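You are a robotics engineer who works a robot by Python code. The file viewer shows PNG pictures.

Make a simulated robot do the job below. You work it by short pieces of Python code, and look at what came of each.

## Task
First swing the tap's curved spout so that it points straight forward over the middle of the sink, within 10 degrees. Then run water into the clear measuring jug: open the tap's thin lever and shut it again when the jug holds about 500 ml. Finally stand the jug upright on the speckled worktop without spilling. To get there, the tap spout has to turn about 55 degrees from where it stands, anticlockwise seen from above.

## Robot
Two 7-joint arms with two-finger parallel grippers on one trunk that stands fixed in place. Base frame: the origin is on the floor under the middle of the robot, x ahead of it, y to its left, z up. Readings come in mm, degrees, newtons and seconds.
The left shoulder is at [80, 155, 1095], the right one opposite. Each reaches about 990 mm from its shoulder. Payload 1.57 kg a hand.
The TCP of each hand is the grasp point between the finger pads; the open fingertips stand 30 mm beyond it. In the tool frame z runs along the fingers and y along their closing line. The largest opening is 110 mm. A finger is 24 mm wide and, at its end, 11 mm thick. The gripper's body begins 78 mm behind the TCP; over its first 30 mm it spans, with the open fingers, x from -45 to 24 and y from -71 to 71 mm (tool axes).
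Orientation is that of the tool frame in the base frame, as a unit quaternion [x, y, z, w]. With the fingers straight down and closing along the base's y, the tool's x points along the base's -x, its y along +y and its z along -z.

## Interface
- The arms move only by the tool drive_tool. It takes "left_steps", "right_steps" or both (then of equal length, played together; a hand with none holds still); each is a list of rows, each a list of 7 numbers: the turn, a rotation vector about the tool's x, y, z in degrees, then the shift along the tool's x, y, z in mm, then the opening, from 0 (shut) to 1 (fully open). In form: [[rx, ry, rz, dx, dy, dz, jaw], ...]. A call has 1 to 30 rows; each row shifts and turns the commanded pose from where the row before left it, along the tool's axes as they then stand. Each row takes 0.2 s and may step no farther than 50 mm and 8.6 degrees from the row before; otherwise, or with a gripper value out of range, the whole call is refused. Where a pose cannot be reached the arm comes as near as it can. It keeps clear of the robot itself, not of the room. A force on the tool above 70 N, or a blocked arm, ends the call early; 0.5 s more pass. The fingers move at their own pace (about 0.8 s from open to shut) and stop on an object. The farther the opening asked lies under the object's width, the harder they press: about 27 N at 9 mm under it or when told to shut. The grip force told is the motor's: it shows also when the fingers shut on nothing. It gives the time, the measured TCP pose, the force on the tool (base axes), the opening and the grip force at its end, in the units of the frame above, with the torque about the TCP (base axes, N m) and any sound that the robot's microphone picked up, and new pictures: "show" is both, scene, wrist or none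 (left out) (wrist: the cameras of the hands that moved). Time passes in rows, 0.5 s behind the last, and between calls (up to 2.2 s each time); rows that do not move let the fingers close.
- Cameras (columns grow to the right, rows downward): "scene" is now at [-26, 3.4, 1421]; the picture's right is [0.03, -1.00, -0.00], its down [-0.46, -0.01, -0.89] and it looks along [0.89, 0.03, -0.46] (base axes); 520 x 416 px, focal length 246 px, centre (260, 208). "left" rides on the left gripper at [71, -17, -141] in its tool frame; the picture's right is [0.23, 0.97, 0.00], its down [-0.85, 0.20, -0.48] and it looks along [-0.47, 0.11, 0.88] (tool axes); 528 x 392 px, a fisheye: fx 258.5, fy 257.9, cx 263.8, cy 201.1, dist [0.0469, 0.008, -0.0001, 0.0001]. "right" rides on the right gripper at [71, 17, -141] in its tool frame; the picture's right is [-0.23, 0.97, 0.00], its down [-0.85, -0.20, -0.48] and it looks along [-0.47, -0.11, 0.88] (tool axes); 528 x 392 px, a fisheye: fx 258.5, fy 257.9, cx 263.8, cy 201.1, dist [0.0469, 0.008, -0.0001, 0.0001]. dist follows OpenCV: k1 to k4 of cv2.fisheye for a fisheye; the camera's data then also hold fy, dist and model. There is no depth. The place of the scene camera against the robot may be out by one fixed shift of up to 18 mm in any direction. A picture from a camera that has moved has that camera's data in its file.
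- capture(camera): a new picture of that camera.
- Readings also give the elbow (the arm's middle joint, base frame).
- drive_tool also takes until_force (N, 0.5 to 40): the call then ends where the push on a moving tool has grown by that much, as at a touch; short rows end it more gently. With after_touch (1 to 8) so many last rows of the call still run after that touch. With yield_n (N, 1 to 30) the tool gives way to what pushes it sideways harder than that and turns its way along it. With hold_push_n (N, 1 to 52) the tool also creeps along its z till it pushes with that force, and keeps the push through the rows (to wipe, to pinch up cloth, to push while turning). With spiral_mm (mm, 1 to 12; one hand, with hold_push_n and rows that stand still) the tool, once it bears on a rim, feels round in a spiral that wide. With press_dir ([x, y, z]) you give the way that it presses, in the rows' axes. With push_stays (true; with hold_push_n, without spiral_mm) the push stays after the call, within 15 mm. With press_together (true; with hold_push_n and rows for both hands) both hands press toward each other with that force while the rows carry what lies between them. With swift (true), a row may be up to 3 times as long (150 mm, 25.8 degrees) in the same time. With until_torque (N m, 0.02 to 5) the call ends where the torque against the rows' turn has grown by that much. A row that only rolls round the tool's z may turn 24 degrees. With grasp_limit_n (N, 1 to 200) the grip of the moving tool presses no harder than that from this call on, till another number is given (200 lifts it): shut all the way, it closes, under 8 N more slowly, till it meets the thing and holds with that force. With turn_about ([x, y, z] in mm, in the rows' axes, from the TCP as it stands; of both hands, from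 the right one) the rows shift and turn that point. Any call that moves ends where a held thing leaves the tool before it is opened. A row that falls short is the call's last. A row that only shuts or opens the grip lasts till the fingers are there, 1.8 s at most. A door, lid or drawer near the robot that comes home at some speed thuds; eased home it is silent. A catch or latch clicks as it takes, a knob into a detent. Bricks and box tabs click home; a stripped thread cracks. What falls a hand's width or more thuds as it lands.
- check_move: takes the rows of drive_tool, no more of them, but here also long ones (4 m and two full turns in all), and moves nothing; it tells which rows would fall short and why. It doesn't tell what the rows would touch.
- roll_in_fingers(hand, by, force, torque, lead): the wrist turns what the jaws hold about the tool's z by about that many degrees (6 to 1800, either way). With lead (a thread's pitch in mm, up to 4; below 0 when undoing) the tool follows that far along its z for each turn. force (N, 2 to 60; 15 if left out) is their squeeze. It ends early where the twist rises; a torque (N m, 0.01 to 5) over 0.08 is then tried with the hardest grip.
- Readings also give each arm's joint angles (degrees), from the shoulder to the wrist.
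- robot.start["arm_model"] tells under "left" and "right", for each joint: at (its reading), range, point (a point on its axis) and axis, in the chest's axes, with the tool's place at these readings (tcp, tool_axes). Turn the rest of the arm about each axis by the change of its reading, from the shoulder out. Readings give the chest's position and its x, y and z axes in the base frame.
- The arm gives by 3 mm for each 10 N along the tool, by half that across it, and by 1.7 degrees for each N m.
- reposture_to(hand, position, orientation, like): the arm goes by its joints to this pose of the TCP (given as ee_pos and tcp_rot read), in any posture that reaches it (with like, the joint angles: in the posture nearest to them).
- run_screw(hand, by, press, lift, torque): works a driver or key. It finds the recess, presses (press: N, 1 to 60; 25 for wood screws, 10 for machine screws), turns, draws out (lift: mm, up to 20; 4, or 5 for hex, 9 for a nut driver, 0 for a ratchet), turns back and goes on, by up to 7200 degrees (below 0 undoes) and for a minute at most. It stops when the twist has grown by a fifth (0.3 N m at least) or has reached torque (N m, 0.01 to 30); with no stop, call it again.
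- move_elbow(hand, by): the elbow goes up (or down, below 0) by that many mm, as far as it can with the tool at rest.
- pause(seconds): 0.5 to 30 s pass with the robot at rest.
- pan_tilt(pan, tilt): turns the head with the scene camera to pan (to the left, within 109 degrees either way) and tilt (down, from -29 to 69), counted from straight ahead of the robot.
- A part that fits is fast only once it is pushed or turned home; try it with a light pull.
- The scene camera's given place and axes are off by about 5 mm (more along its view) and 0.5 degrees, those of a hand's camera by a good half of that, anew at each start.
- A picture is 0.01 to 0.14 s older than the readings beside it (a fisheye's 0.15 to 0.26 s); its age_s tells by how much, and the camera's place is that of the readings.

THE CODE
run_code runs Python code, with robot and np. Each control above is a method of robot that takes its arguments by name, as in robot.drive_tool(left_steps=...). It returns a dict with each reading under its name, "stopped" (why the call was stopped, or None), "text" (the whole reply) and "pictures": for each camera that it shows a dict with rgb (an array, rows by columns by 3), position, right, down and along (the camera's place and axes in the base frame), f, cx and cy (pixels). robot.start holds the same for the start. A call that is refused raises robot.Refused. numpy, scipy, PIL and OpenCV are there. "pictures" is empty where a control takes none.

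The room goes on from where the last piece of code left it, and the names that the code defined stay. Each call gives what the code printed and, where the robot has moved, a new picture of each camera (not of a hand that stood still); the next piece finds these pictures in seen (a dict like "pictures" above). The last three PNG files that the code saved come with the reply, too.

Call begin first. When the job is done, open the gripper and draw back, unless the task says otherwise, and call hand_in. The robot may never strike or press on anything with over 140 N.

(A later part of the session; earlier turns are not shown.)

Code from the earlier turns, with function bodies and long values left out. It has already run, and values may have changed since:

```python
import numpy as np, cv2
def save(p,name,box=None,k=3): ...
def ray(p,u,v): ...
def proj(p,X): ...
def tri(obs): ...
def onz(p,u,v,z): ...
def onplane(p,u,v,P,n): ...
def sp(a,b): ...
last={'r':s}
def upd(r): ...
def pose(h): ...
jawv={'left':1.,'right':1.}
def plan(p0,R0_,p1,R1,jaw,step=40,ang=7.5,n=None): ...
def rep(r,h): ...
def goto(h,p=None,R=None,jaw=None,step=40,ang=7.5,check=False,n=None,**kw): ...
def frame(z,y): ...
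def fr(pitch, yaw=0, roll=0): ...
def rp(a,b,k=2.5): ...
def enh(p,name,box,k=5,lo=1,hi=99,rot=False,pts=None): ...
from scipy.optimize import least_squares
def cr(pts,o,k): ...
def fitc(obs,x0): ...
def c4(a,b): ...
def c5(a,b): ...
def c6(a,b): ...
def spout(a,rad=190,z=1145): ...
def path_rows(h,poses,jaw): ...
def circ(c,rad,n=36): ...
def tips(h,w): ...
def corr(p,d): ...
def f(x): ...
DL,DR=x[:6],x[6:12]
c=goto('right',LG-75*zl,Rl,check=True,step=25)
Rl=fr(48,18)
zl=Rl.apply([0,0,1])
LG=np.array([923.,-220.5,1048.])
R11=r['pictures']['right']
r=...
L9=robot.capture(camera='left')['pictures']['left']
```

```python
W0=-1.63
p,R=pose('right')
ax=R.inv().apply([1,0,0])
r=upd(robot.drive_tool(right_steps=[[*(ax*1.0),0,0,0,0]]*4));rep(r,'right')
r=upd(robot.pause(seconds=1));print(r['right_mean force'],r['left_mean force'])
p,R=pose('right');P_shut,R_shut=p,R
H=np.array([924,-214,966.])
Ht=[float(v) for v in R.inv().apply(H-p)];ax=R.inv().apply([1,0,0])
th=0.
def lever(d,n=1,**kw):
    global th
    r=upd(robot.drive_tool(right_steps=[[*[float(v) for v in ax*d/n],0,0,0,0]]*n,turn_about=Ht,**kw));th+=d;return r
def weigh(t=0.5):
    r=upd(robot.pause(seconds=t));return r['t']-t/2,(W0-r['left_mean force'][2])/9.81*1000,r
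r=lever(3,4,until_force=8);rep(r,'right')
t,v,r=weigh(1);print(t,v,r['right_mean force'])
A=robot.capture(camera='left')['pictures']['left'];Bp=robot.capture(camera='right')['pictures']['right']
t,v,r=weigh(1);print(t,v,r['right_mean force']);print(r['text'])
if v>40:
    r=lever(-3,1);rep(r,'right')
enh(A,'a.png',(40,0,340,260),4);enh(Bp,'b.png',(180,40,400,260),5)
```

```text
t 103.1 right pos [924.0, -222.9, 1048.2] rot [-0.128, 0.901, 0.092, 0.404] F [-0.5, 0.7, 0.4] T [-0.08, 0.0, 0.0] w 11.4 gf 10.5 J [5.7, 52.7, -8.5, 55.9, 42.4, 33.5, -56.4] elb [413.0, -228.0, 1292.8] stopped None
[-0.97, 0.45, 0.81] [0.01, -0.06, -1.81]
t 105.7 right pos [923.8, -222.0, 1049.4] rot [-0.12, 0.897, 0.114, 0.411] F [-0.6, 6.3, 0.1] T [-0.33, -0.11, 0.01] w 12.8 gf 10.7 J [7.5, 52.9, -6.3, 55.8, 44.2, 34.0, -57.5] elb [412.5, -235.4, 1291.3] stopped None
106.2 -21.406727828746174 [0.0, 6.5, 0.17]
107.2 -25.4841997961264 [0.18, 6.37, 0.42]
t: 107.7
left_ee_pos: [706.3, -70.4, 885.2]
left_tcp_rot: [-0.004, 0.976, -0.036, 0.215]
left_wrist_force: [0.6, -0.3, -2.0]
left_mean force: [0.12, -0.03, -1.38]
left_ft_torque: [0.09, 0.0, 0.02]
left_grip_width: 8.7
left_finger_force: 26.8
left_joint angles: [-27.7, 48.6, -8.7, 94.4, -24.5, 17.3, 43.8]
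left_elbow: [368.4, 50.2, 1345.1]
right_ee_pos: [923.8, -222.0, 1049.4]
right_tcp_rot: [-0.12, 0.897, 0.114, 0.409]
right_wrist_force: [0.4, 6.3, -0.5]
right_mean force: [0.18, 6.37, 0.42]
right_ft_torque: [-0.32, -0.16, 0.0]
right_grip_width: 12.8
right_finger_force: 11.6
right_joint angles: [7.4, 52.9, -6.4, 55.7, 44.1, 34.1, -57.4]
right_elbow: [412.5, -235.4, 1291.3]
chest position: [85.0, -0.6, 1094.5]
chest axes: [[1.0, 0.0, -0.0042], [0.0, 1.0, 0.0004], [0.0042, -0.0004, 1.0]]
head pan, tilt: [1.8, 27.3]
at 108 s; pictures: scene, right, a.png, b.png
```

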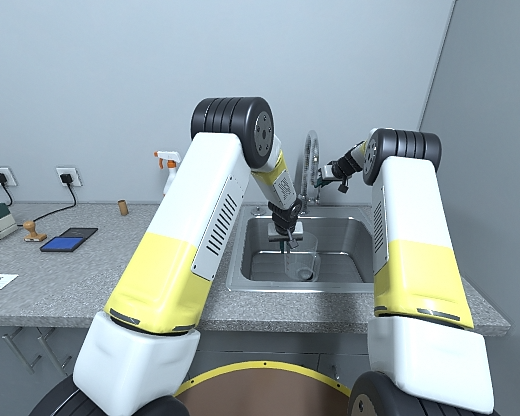

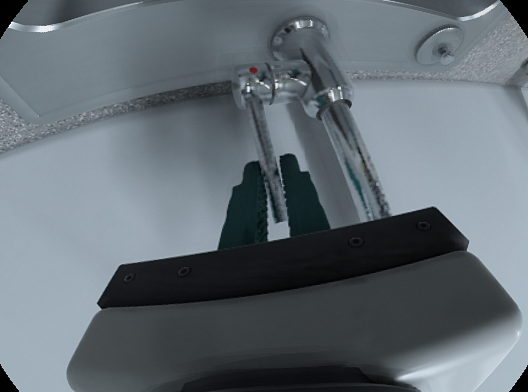

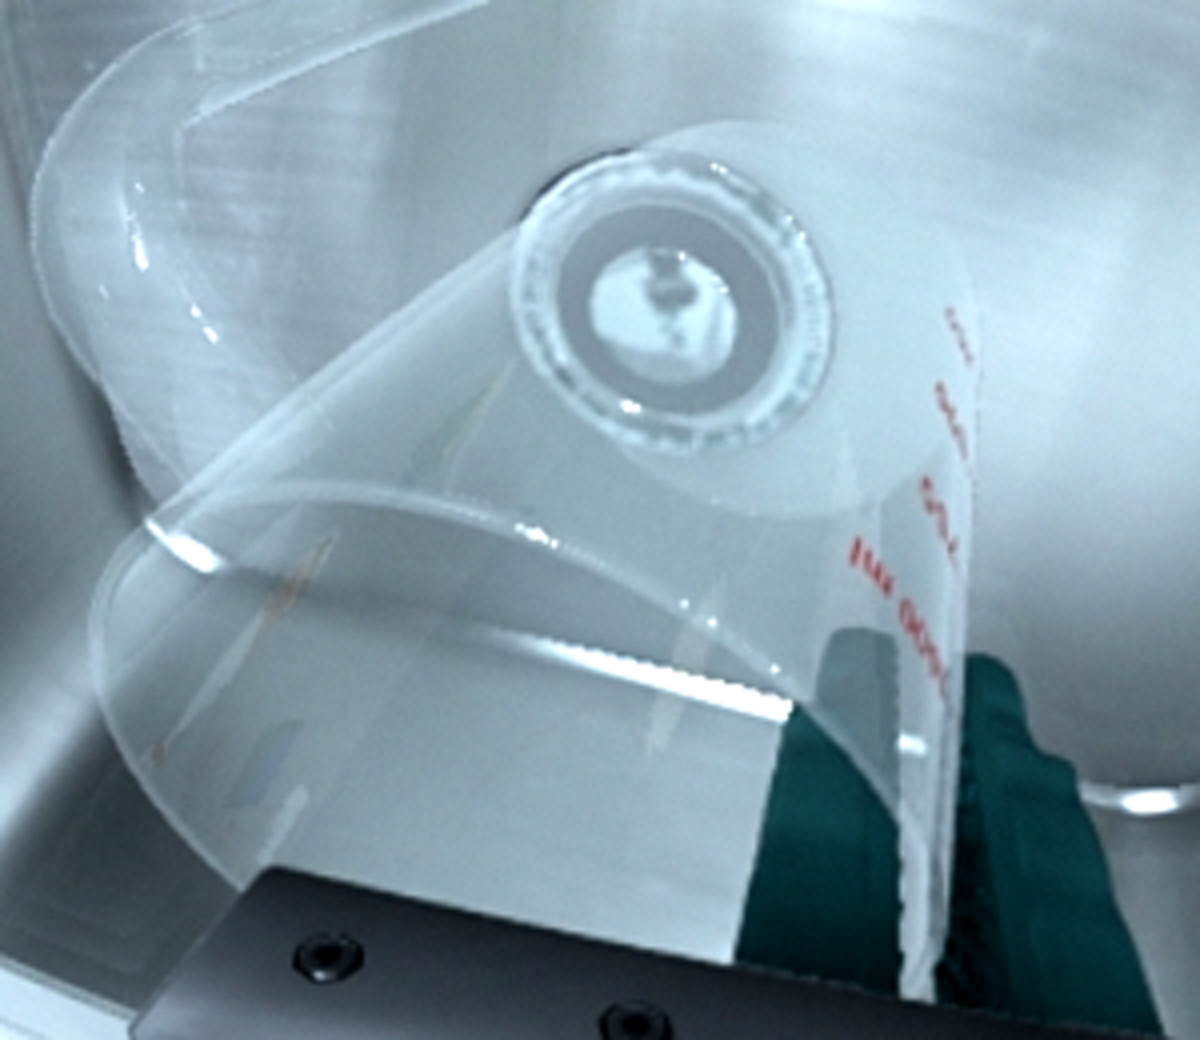

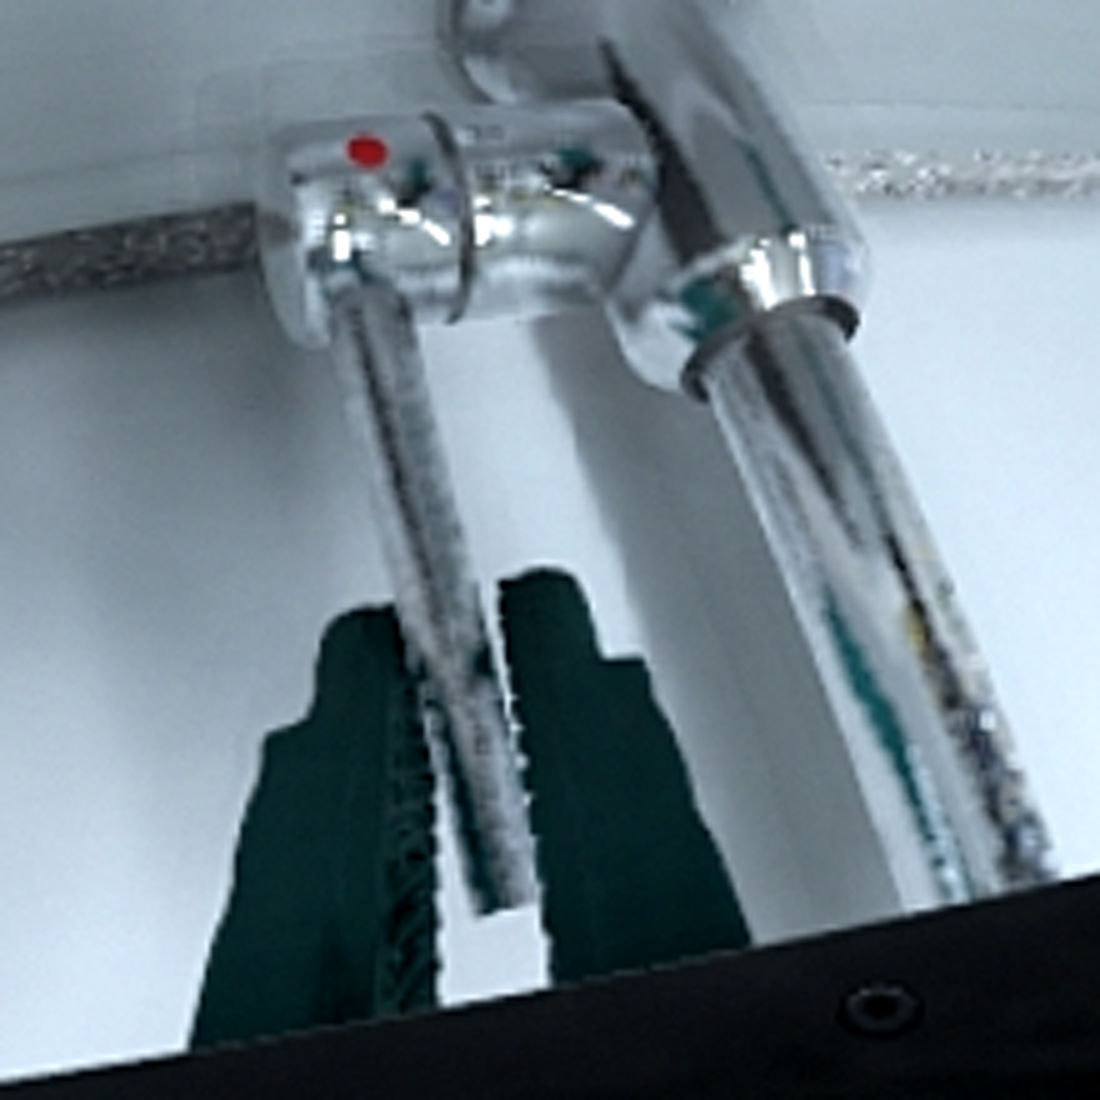

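```python
r=lever(-3,2);r=upd(robot.pause(seconds=1));rep(r,'right');print(r['right_mean force'])
p,R=pose('right');P_shut,R_shut=p,R
Ht=[float(v) for v in R.inv().apply(H-p)];ax=R.inv().apply([0,-1,0]);th=0
r=lever(4,4,until_force=7);rep(r,'right')
t,v,r=weigh(1);print(t,v,r['right_mean force'])
A=robot.capture(camera='left')['pictures']['left'];Bp=robot.capture(camera='right')['pictures']['right']
t,v,r=weigh(1);print(t,v,r['right_mean force']);rep(r,'right')
if v>40:
    r=lever(-4,1);rep(r,'right')
enh(A,'a.png',(40,0,340,260),4);enh(Bp,'b.png',(180,40,400,260),5)
```

```text
t 109.7 right pos [923.5, -221.8, 1049.7] rot [-0.13, 0.9, 0.093, 0.406] F [1.3, -1.2, 0.8] T [-0.09, -0.09, 0.04] w 11.2 gf 10.6 J [5.9, 52.6, -8.1, 56.0, 42.3, 33.4, -56.7] elb [412.7, -230.6, 1291.9] stopped None
[1.73, -0.43, 0.6]
t 110.8 right pos [917.9, -221.6, 1049.2] rot [-0.131, 0.886, 0.088, 0.436] F [2.5, -2.7, 0.0] T [0.06, -0.08, 0.02] w 11.2 gf 10.3 J [9.0, 50.0, -1.8, 62.8, 46.1, 26.0, -65.4] elb [402.3, -244.8, 1304.0] stopped None
111.6 -4.0774719673802045 [3.71, -2.37, 0.23]
113.6 -27.522935779816493 [2.83, -2.5, -0.01]
t 114.1 right pos [917.7, -221.6, 1049.2] rot [-0.132, 0.886, 0.088, 0.435] F [3.1, -1.4, -0.2] T [0.02, -0.09, -0.02] w 11.2 gf 10.9 J [9.0, 50.0, -1.9, 62.8, 46.0, 26.1, -65.3] elb [402.3, -244.8, 1304.0] stopped None
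at 114 s; pictures: scene, right, a.png, b.png
```

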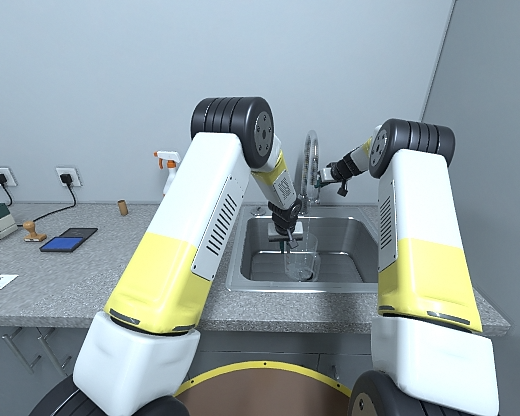

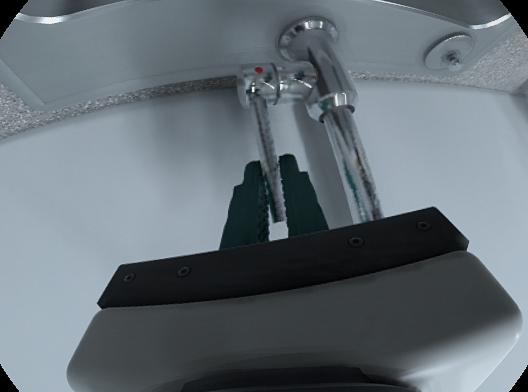

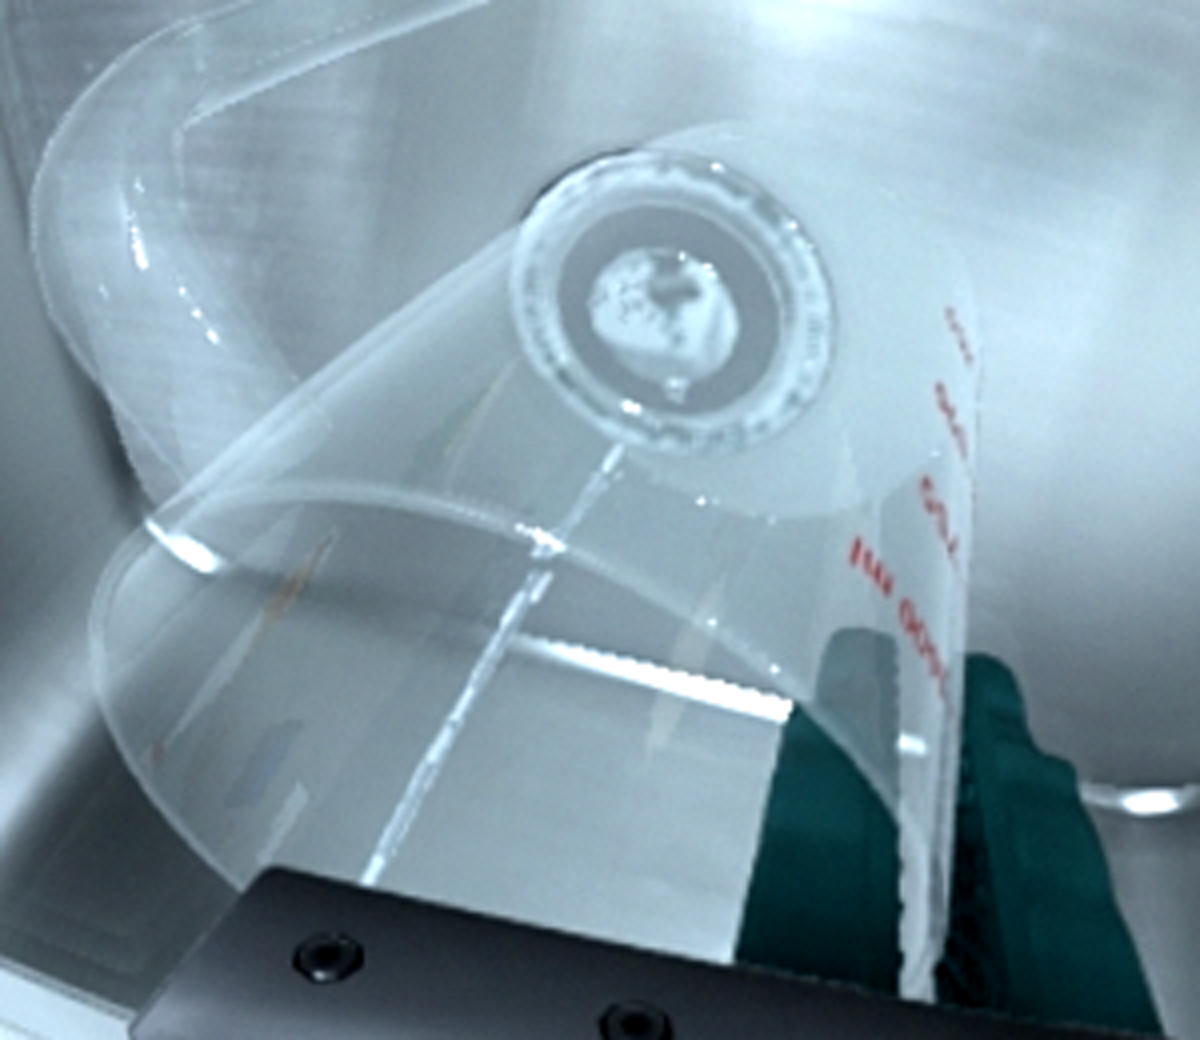

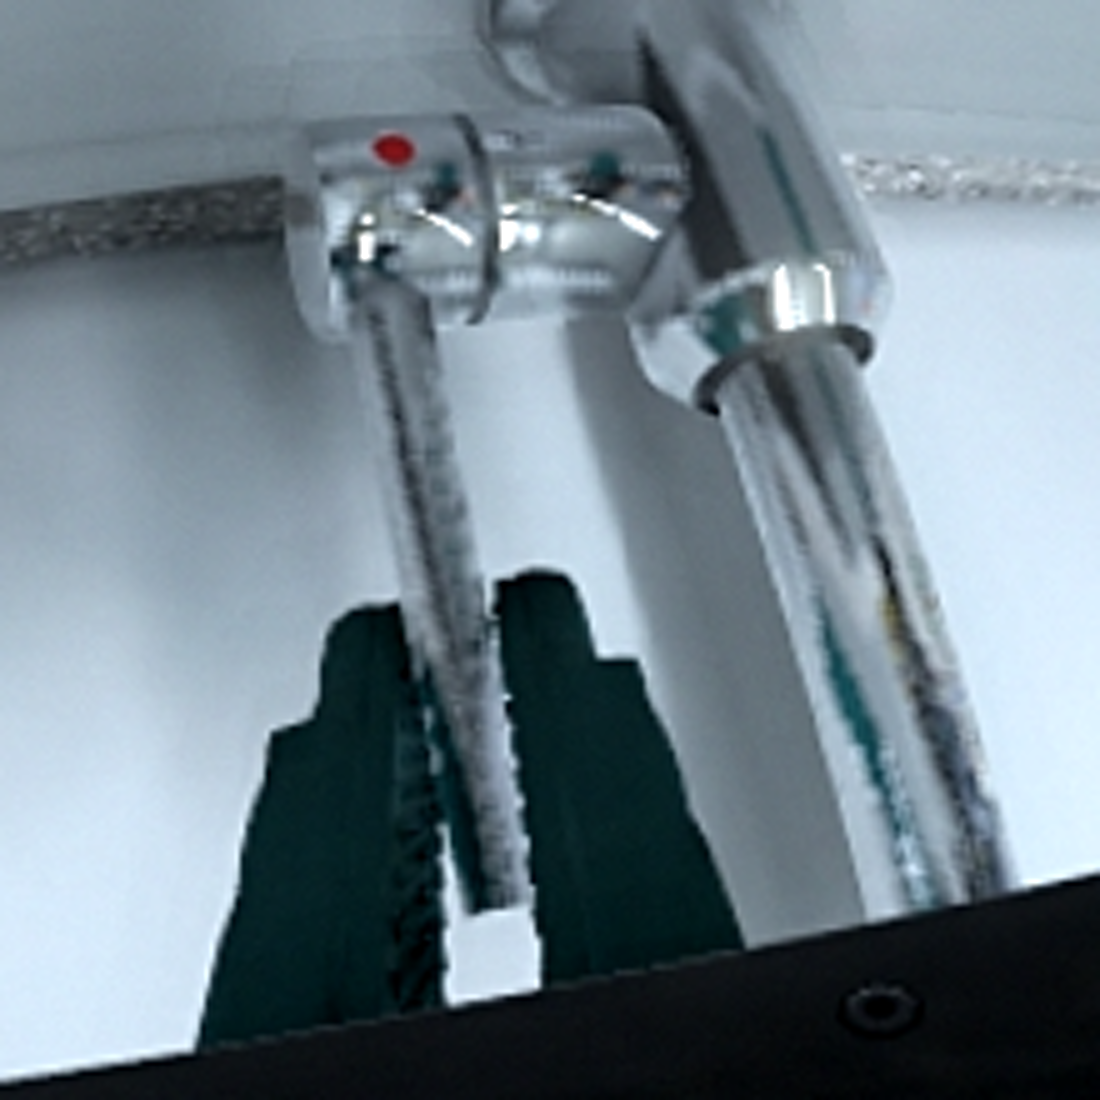

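```python
W0=-1.59
log=[]
def w(t=0.7):
    tt,v,r=weigh(t);log.append((tt,v,th));print('t %.1f v %.0f th %.1f'%(tt,v,th),r['right_mean force'],r['left_grip_width']);return tt,v
def est(seg):
    a=np.array(seg)
    if len(a)<3: return a[-1,1],0
    k,b=np.polyfit(a[:,0]-a[-1,0],a[:,1],1);return b,k
try:
    tt,v=w(1)
    seg=[]
    if v<200: r=lever(3,2)
    for i in range(60):
        seg.append(w());vv,k=est(seg[-8:])
        if vv+max(k,0)*0.8>290 or seg[-1][1]>340: break
        if len(seg)>=5 and k<10 and th<22:
            r=lever(2,2);seg=[]
finally:
    r=lever(3.5-th,2);rep(r,'right')
w(1.5);w(1.5)
A=robot.capture(camera='left')['pictures']['left']
enh(A,'a.png',(40,0,340,260),4)
```

```text
t 117.7 v 29 th 4.0 [2.48, -2.22, 0.11] 8.7
t 119.8 v 44 th 7.0 [3.22, -2.12, -0.22] 8.7
t 120.7 v 48 th 7.0 [3.19, -2.31, -0.17] 8.7
t 121.7 v 33 th 7.0 [2.82, -1.97, 0.15] 8.7
t 122.7 v 33 th 7.0 [2.69, -2.48, 0.29] 8.7
t 123.6 v 40 th 7.0 [3.02, -2.04, 0.07] 8.7
t 125.4 v 51 th 9.0 [3.08, -2.36, 0.05] 8.7
t 126.4 v 39 th 9.0 [3.18, -2.32, -0.15] 8.7
t 127.2 v 93 th 9.0 [2.74, -2.2, 0.26] 8.7
t 128.2 v 104 th 9.0 [2.34, -2.21, 0.26] 8.7
t 129.2 v 75 th 9.0 [2.39, -2.0, 0.03] 8.7
t 130.2 v 163 th 9.0 [2.32, -2.04, -0.67] 8.7
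t 131.1 v 118 th 9.0 [2.22, -2.37, -0.09] 8.7
t 132.1 v 148 th 9.0 [1.82, -1.91, -0.19] 8.7
t 133.0 v 116 th 9.0 [2.06, -2.36, 0.08] 8.8
t 134.0 v 141 th 9.0 [1.54, -1.78, 0.17] 8.8
t 135.8 v 210 th 11.0 [3.42, -2.16, -0.1] 8.8
t 136.8 v 183 th 11.0 [3.62, -2.25, 0.2] 8.8
t 137.8 v 212 th 11.0 [3.38, -2.01, 0.12] 8.8
t 138.8 v 208 th 11.0 [3.08, -2.09, -0.18] 8.8
t 139.7 v 242 th 11.0 [2.8, -2.18, 0.06] 8.8
t 141.6 v 255 th 13.0 [3.45, -1.87, -0.44] 8.8
t 142.6 v 322 th 13.0 [3.01, -1.43, 0.17] 8.8
t 143.9 right pos [917.1, -222.7, 1049.3] rot [-0.133, 0.888, 0.09, 0.431] F [-0.9, 0.2, 0.3] T [-0.37, 0.0, -0.03] w 11.2 gf 11.2 J [8.1, 50.1, -3.5, 62.3, 46.4, 27.2, -64.8] elb [403.6, -237.2, 1305.4] stopped None
t 144.8 v 308 th 3.5 [-3.1, -0.67, 0.53] 8.8
t 146.7 v 311 th 3.5 [-2.8, -0.75, 0.4] 8.8
at 148 s; pictures: scene, a.png
```

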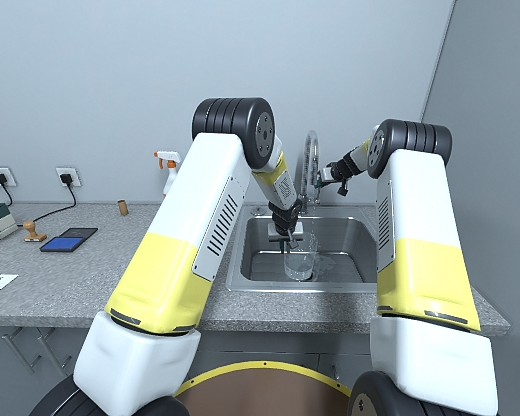

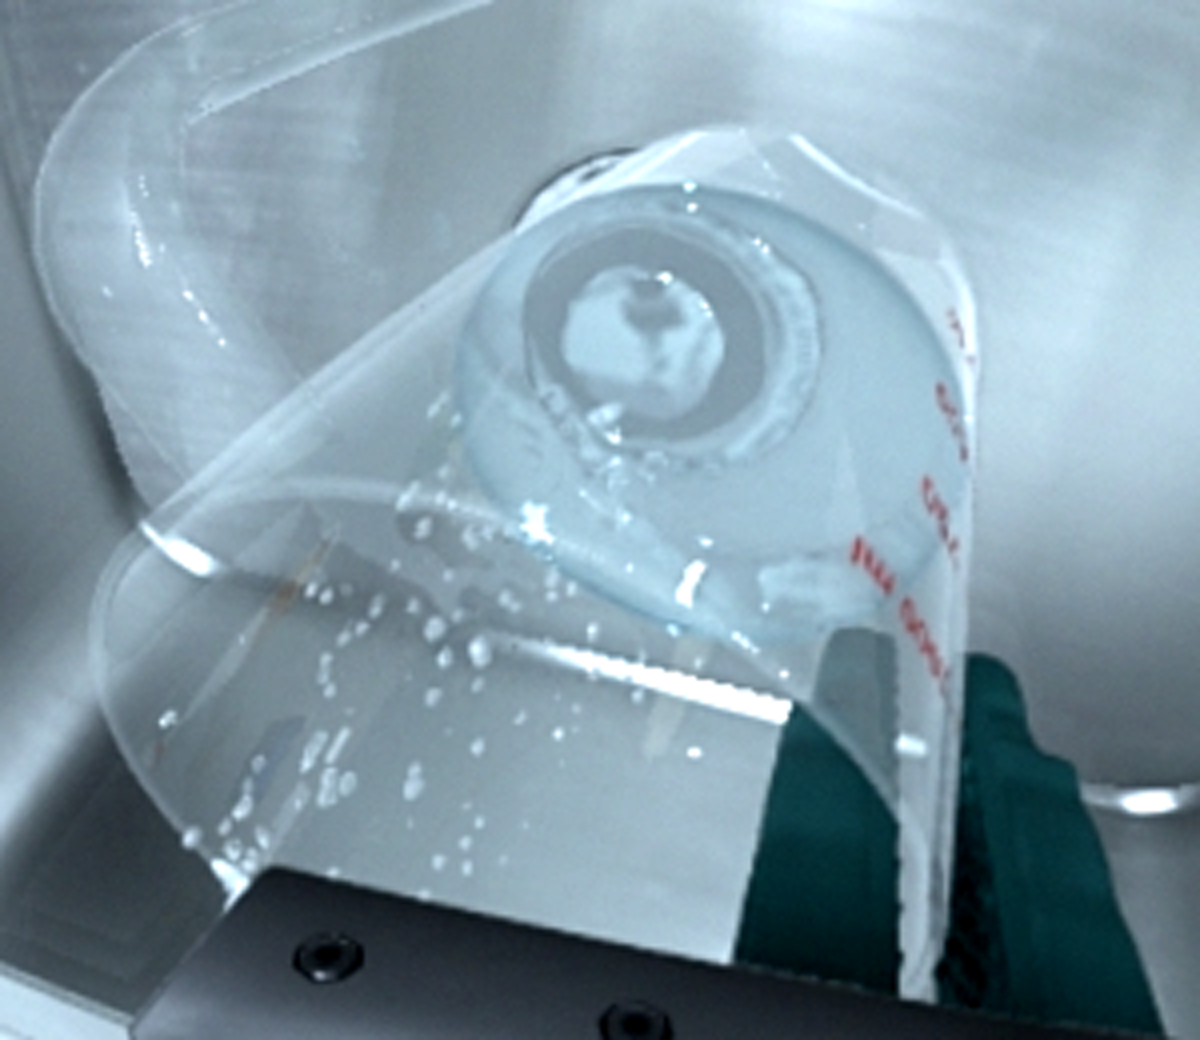

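```python
w(5);w(5)
A2=robot.capture(camera='left')['pictures']['left']
rim9=cr([(90,650),(110,575),(200,500),(330,482),(440,500),(540,537),(685,603),(775,668),(850,750),(125,765),(235,885)],(40,0),4)
def fitr(P,pts,rad,x0):
    f=lambda x:[np.hypot(*(onz(P,u,v,x[2])[:2]-x[:2]))-rad for u,v in pts]
    r=least_squares(f,x0);return r.x,np.std(r.fun)
C,e=fitr(L9,rim9,60.8,[708,-128,915]);print('rim',C,e)
b9=cr([(640,145),(740,120),(850,150),(930,215),(640,460),(720,502),(800,517)],(40,0),4)
Cb,e=fitr(L9,b9,49,[708,-128,775]);print('base',Cb,e)
def radz(z): return 49+(60.8-49)*(z-Cb[2])/(C[2]-Cb[2])
def cen(z): return Cb[:2]+(C[:2]-Cb[:2])*(z-Cb[2])/(C[2]-Cb[2])
def onwall(P,u,v):
    o,d=ray(P,u,v);ts=np.arange(50,400,0.2);X=o+ts[:,None]*d
    g=np.array([np.linalg.norm(x[:2]-cen(x[2]))-radz(x[2]) for x in X]);i=np.argmax(g<0) if (g<0).any() else np.argmin(g);return X[i]
for nm,pt in {'250':(950,316),'500':(940,392),'750':(927,490),'1000':(905,612),'ml':(872,570)}.items():
    print(nm,onwall(L9,*cr([pt],(40,0),4)[0]))
def level(P,pts):
    f=lambda x:[np.linalg.norm(onz(P,u,v,x[0])[:2]-cen(x[0])-x[1:])-(radz(x[0])-1.5) for u,v in pts]+list(x[1:]*1.0)
    r=least_squares(f,[810,0,0]);return r.x,np.std(r.fun)
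print(level(A,cr([(455,370),(480,275),(560,210),(680,184),(800,215),(900,295),(955,390),(490,495),(580,585),(680,628)],(40,0),4)))
enh(A2,'a.png',(220,40,310,190),8,rot=True);enh(A2,'b.png',(40,0,340,260),4)
```

```text
t 153.3 v 345 th 3.5 [-2.51, 0.21, 0.05] 8.8
t 158.6 v 353 th 3.5 [-1.41, 0.51, 0.08] 9.1
rim [ 701.9 -121.9  921.1] 0.555573648948165
base [ 698.6 -122.9  779.8] 0.46765426553461725
250 [667.3 -82.3 810.6]
500 [666.4 -80.3 840.1]
750 [665.3 -78.4 868.6]
1000 [663.4 -77.3 895.9]
ml [658.4 -82.1 896.1]
(array([821.2,  -0.4,  -0.1]), np.float64(0.25986803487145915))
at 162 s; pictures: scene, a.png, b.png
```

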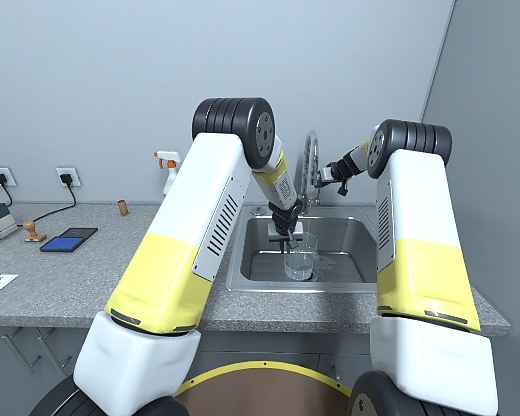

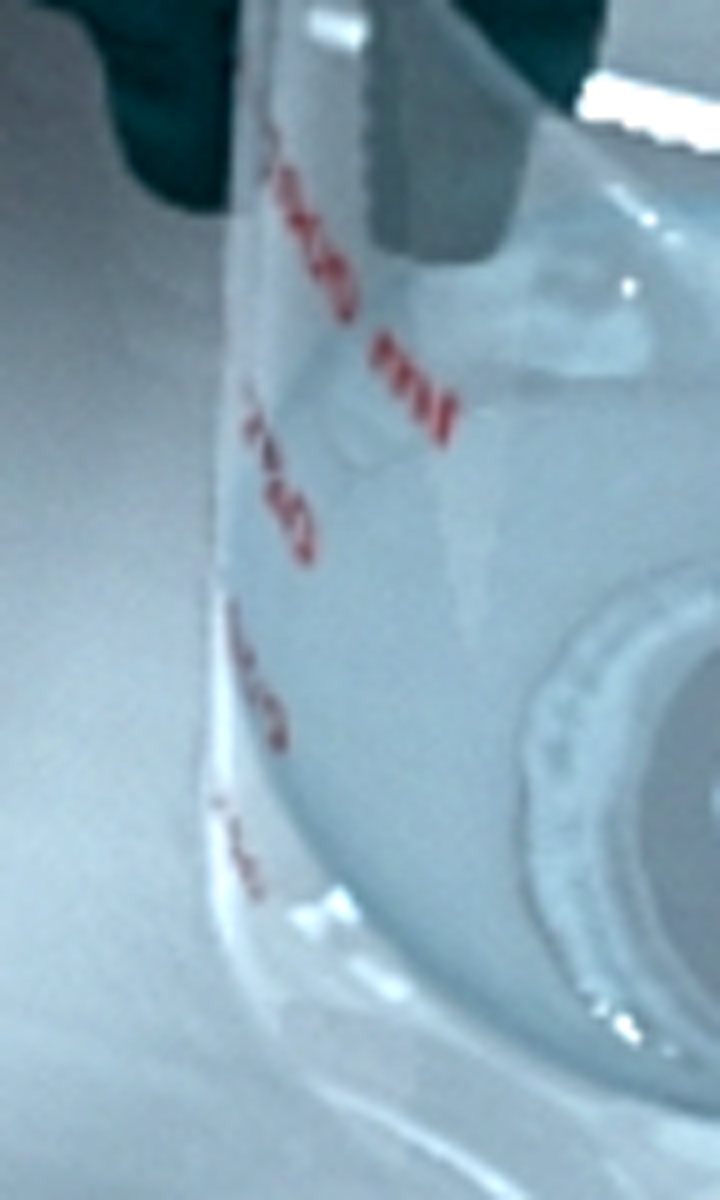

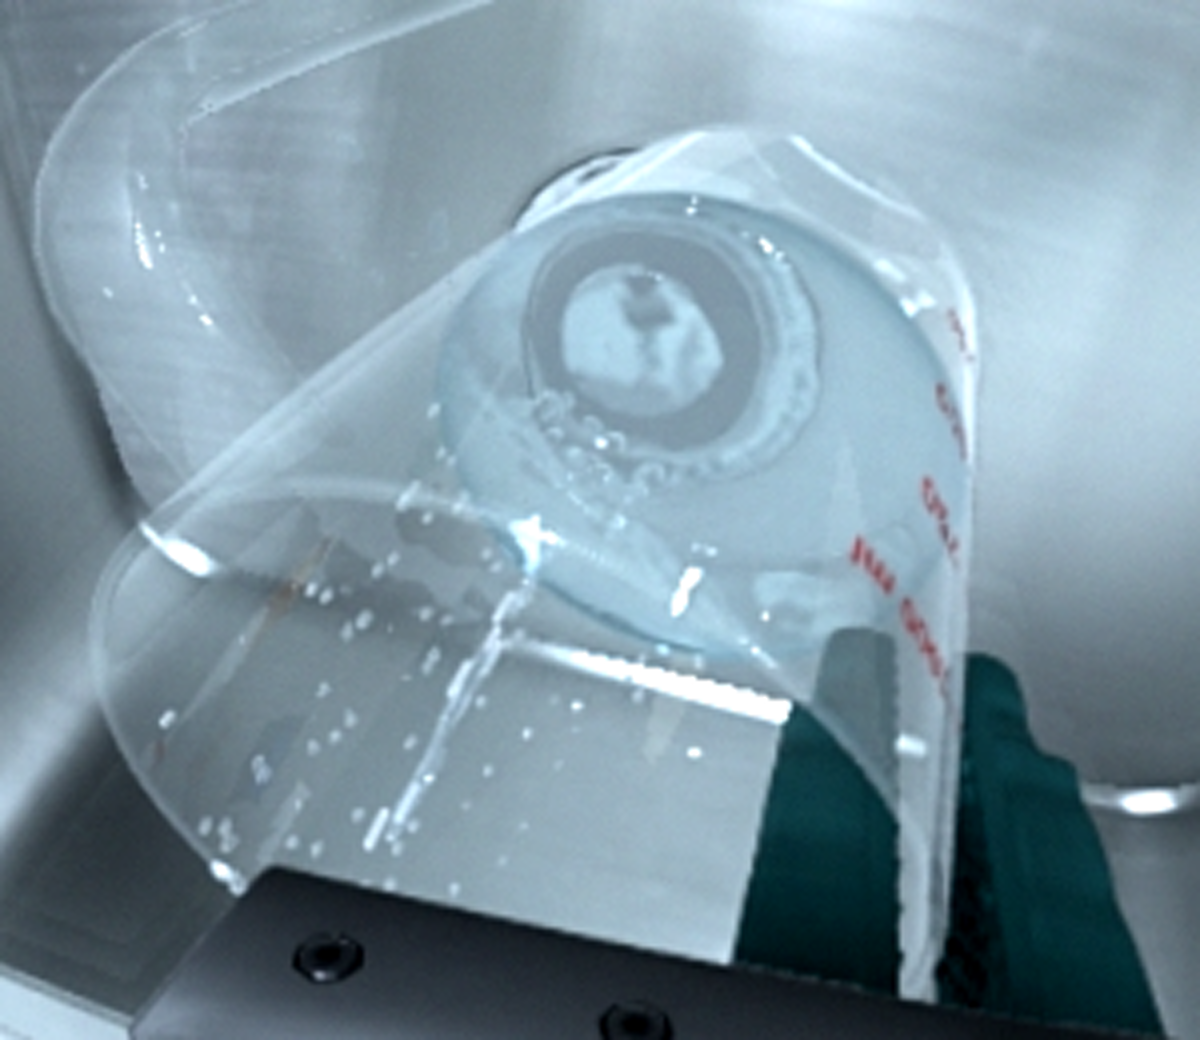

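```python
try:
    tt,v=w(1)
    if v<450:
        r=lever(9-th,2);seg=[]
        for i in range(50):
            seg.append(w(0.8));a=np.array(seg[-10:])
            k=np.clip(np.polyfit(a[:,0],a[:,1],1)[0],6,14) if len(a)>=7 else 9.
            vv=np.mean(a[:,1]+k*(a[-1,0]-a[:,0]))
            if (len(a)>=3 and vv+k*1.5>492) or a[-1,1]>540: break
        print('est',vv,k)
finally:
    r=lever(-1-th,2);rep(r,'right')
w(2);w(5);w(5)
A3=robot.capture(camera='left')['pictures']['left'];rep(last['r'],'right')
enh(A3,'a.png',(220,40,310,190),8,rot=True);enh(A3,'b.png',(40,0,340,260),4)
```

```text
t 165.0 v 383 th 3.5 [-0.47, 0.37, 0.03] 9.1
t 167.3 v 370 th 9.0 [4.26, 0.6, 0.12] 9.1
t 168.4 v 418 th 9.0 [4.34, 1.08, -0.11] 9.1
t 169.4 v 387 th 9.0 [3.61, 0.43, 0.25] 9.1
t 170.5 v 391 th 9.0 [3.46, 1.04, 0.11] 9.1
t 171.5 v 426 th 9.0 [3.38, 0.75, -0.14] 9.1
t 172.6 v 420 th 9.0 [3.24, 0.96, 0.17] 9.1
t 173.7 v 437 th 9.0 [2.98, 0.94, -0.33] 9.1
t 174.7 v 440 th 9.0 [3.06, 0.69, 0.1] 9.1
t 175.8 v 475 th 9.0 [2.53, 0.74, 0.02] 9.1
t 176.8 v 479 th 9.0 [2.95, 0.9, 0.07] 9.1
t 177.9 v 466 th 9.0 [2.45, 0.8, -0.28] 9.1
t 178.9 v 491 th 9.0 [2.51, 0.85, -0.15] 9.1
est 492.5092112045193 10.831116681273295
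t 180.7 right pos [924.4, -223.2, 1048.1] rot [-0.128, 0.904, 0.093, 0.398] F [-3.3, 0.3, -0.3] T [-0.28, -0.04, -0.01] w 11.2 gf 10.9 J [4.0, 53.2, -12.2, 54.8, 44.4, 35.6, -55.8] elb [416.1, -218.7, 1293.9] stopped None
t 181.7 v 485 th -1.0 [-3.13, 0.62, -0.05] 9.1
t 185.2 v 521 th -1.0 [-3.19, 0.59, 0.02] 9.1
t 190.2 v 514 th -1.0 [-3.05, 0.54, 0.09] 9.1
t 192.7 right pos [924.6, -223.2, 1048.2] rot [-0.128, 0.904, 0.092, 0.398] F [-3.0, 0.1, 0.3] T [-0.3, -0.16, 0.05] w 11.2 gf 11.2 J [4.1, 53.2, -12.1, 54.8, 44.5, 35.5, -56.0] elb [416.1, -218.7, 1293.9] stopped None
at 193 s; pictures: scene, right, a.png, b.png
```

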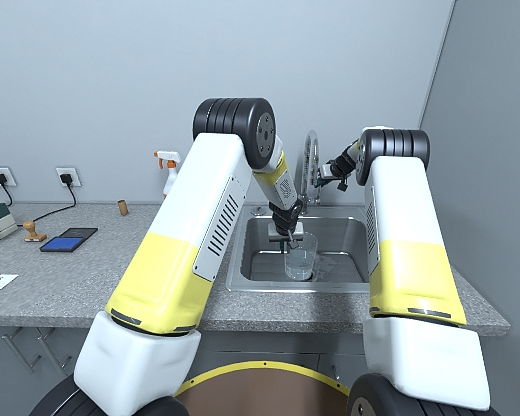

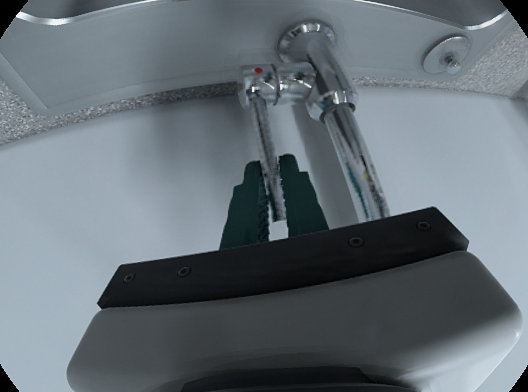

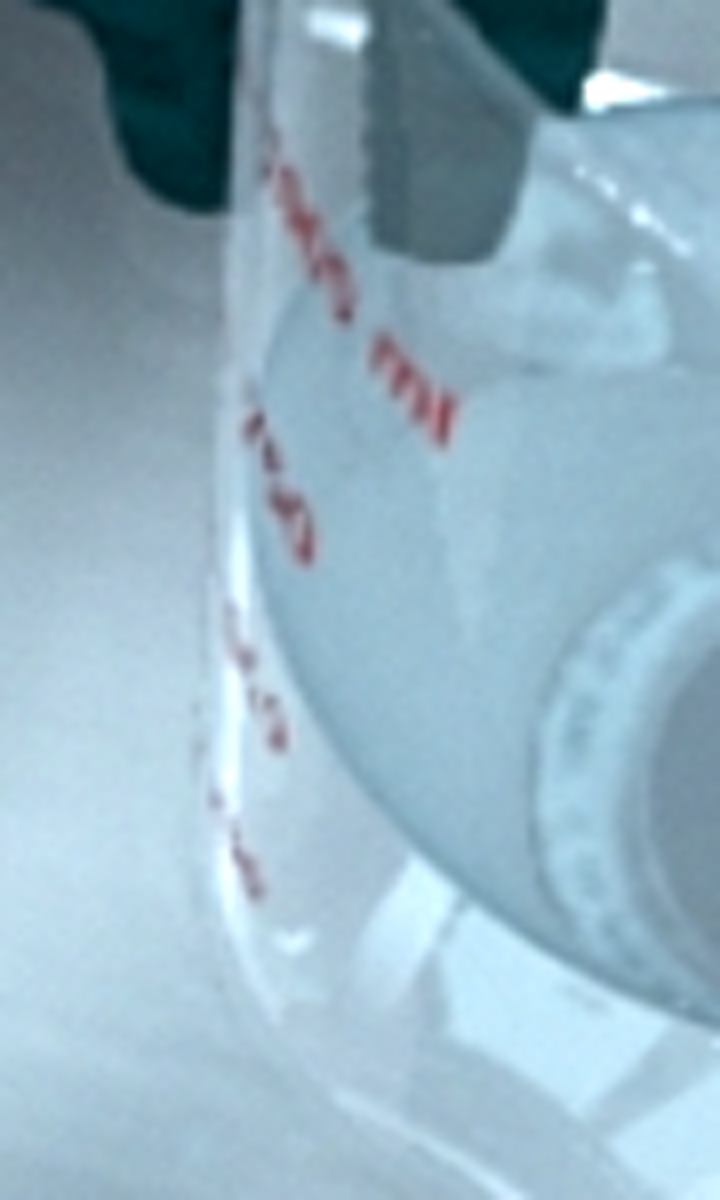

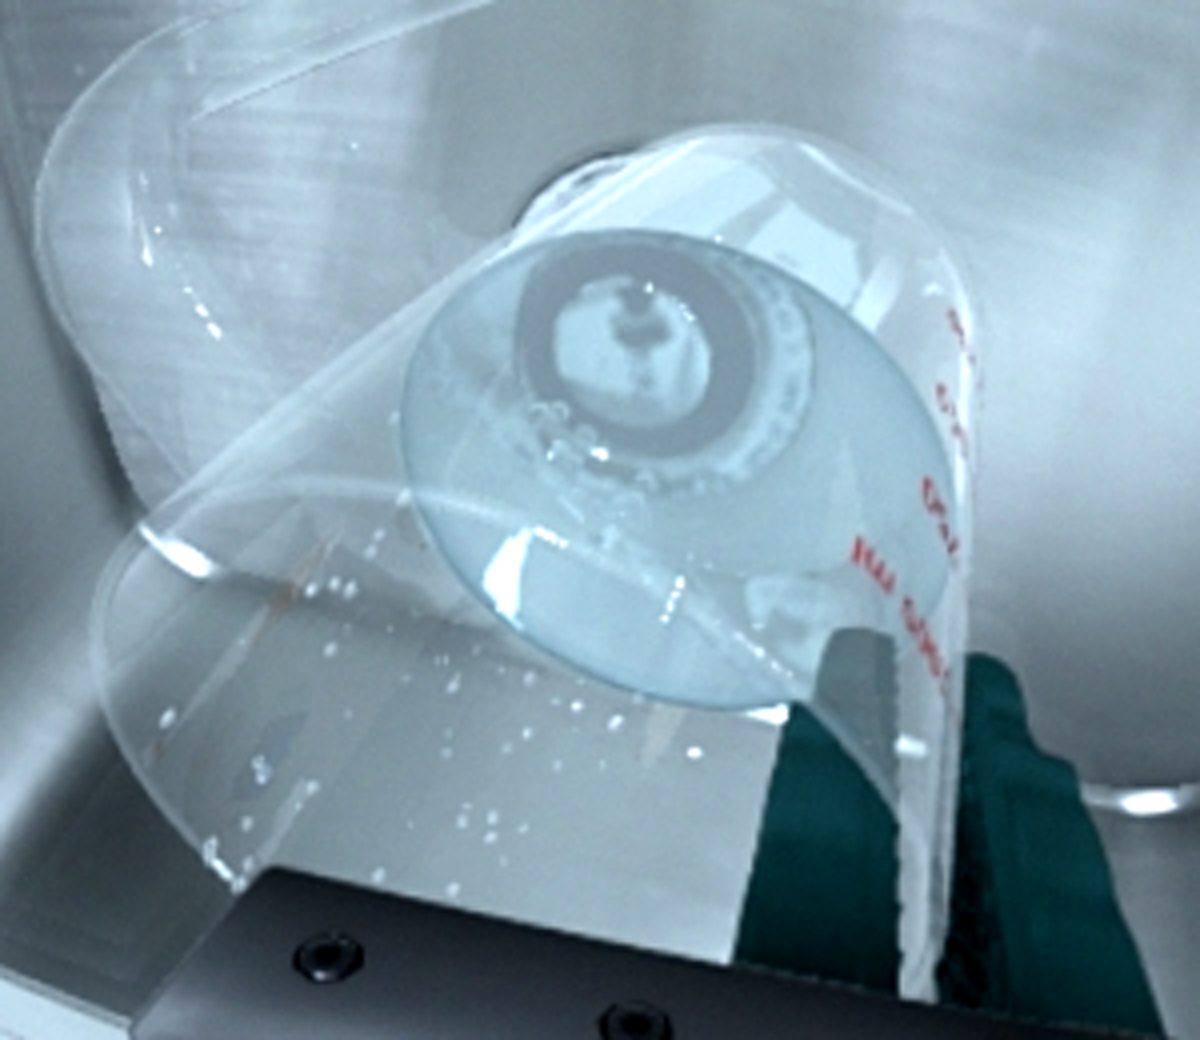

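```python
for i in range(3):
    r=lever(-1.2,2);r=upd(robot.pause(seconds=1));print(th,r['right_ee_pos'],r['right_mean force'],r['right_ft_torque'])
    if r['right_mean force'][0]<-5.5: break
print(level(A3,cr([(402,420),(425,330),(510,255),(630,229),(760,258),(870,333),(935,430),(425,525),(520,630),(640,695),(730,709)],(40,0),4)))
w(5)
```

```text
-2.2 [924.2, -221.2, 1049.3] [-7.74, 0.55, 0.49] [-0.29, -0.15, 0.02]
(array([840.5,   1.6,   0.6]), np.float64(0.6226224679858403))
t 196.9 v 502 th -2.2 [-7.56, 0.52, 0.59] 9.1
at 199 s; pictures: scene
```

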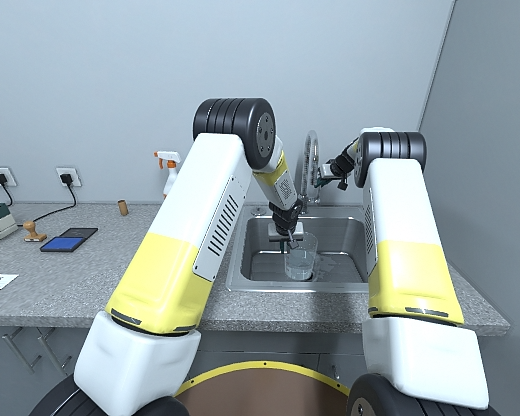

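```python
r=lever(0.8,1)
r=upd(robot.drive_tool(right_steps=[[0,0,0,0,0,0,0.32]]*4));jawv['right']=0.32;rep(r,'right')
r=upd(robot.drive_tool(right_steps=[[0,0,0,0,0,-13,0.32]]*5,until_force=4,show='wrist'));rep(r,'right')
R12=r['pictures']['right']
enh(corr(R12,DR),'a.png',(180,40,400,260),5,pts=np.array([[926.2,-221.5,1068.5],[924.7,-214.8,981.8]]))
goto('right',[740,-320,1120],fr(42,12),check=True,step=25)
```

```text
t 201.3 right pos [924.5, -221.1, 1049.2] rot [-0.125, 0.907, 0.092, 0.392] F [-0.1, 0.4, -0.2] T [-0.02, 0.01, -0.01] w 35.5 gf 0.1 J [3.7, 53.6, -12.9, 53.8, 43.8, 36.5, -54.4] elb [418.4, -217.3, 1290.8] stopped None
t 204.3 right pos [879.6, -241.5, 1092.0] rot [-0.124, 0.906, 0.097, 0.393] F [-0.1, -1.0, -0.4] T [-0.02, 0.02, 0.01] w 35.5 gf 0.1 J [5.1, 43.6, -11.2, 65.2, 44.0, 35.9, -58.0] elb [373.5, -229.1, 1342.9] stopped None
every row is in reach
at 204 s; pictures: scene, right, a.png
```

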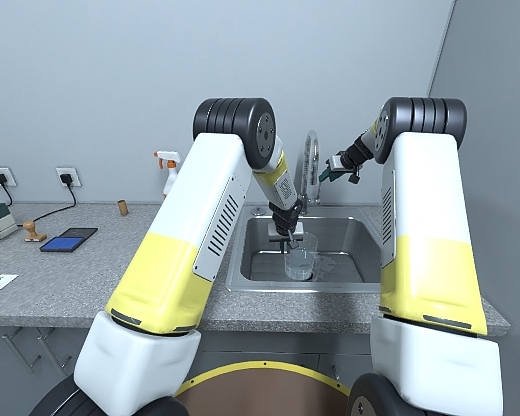

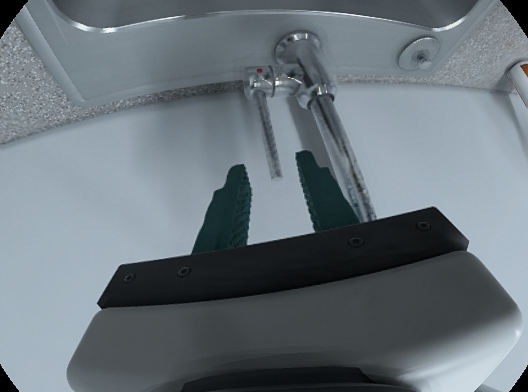

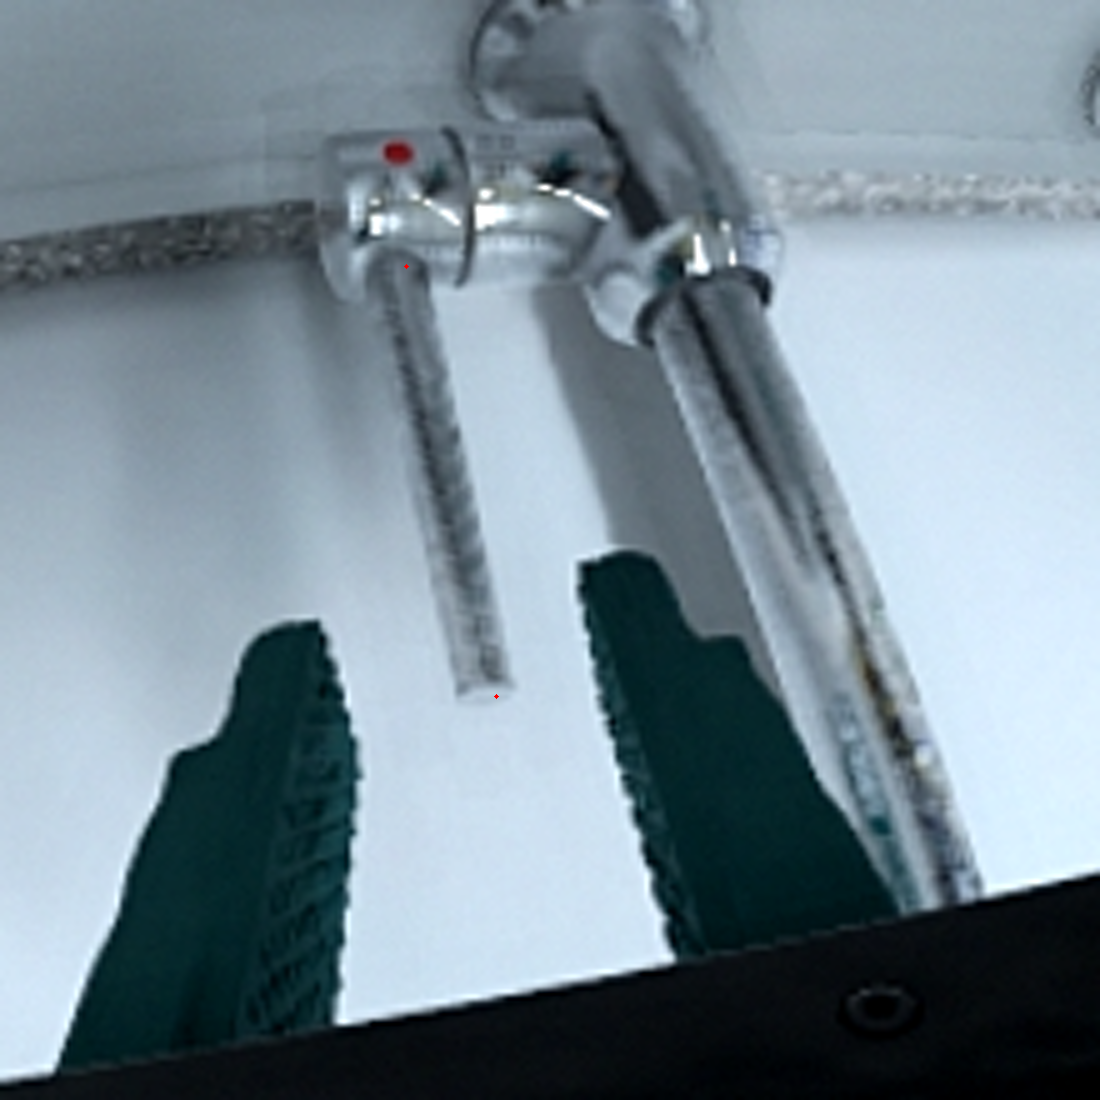

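```python
r=goto('right',[700,-330,1130],fr(40,12),jaw=1.0,step=25)
w(6)
A4=robot.capture(camera='left')['pictures']['left'];enh(A4,'a.png',(40,0,340,260),4)
def smooth(h,d,n,**kw):
    p,R=pose(h);u=np.linspace(0,1,n+1);sv=np.diff(3*u**2-2*u**3);dt=R.inv().apply(np.array(d,float))
    rows=[[0,0,0,*[float(v) for v in dt*k],jawv[h]] for k in sv]
    c=robot.check_move(**{h+'_steps':rows})
    if 'every row' not in c['text']: print(c['text']);return None
    r=upd(robot.drive_tool(**{h+'_steps':rows},**kw));rep(r,h);return r
r=smooth('left',[-35,75,10],12)
r=smooth('left',[-20,10,180],22,show='both')
```

```text
t 206.6 right pos [700.4, -328.4, 1129.7] rot [-0.1, 0.934, 0.036, 0.341] F [-0.2, 0.8, -0.8] T [0.02, -0.03, 0.0] w 109.9 gf 0.1 J [7.1, 18.7, -16.3, 96.0, 35.7, 33.3, -60.8] elb [240.1, -239.2, 1444.5] stopped None
t 209.6 v 499 th -1.4 [-0.09, -0.06, 0.01] 9.1
t 215.2 left pos [672.2, 4.0, 895.4] rot [-0.003, 0.976, -0.033, 0.215] F [-0.2, -0.5, -6.1] T [0.35, -0.04, -0.01] w 9.1 gf 27.2 J [-23.6, 41.1, -10.5, 106.8, -26.2, 10.9, 40.2] elb [348.1, 89.9, 1376.4] stopped None
t 219.9 left pos [650.7, 15.6, 1074.8] rot [-0.004, 0.976, -0.036, 0.215] F [0.0, -1.2, -7.2] T [0.39, -0.02, 0.01] w 9.1 gf 27.2 J [-19.1, 22.1, -1.2, 103.2, -20.6, 33.8, 31.6] elb [253.7, 150.5, 1447.9] stopped None
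at 220 s; pictures: scene, right, left, a.png
```

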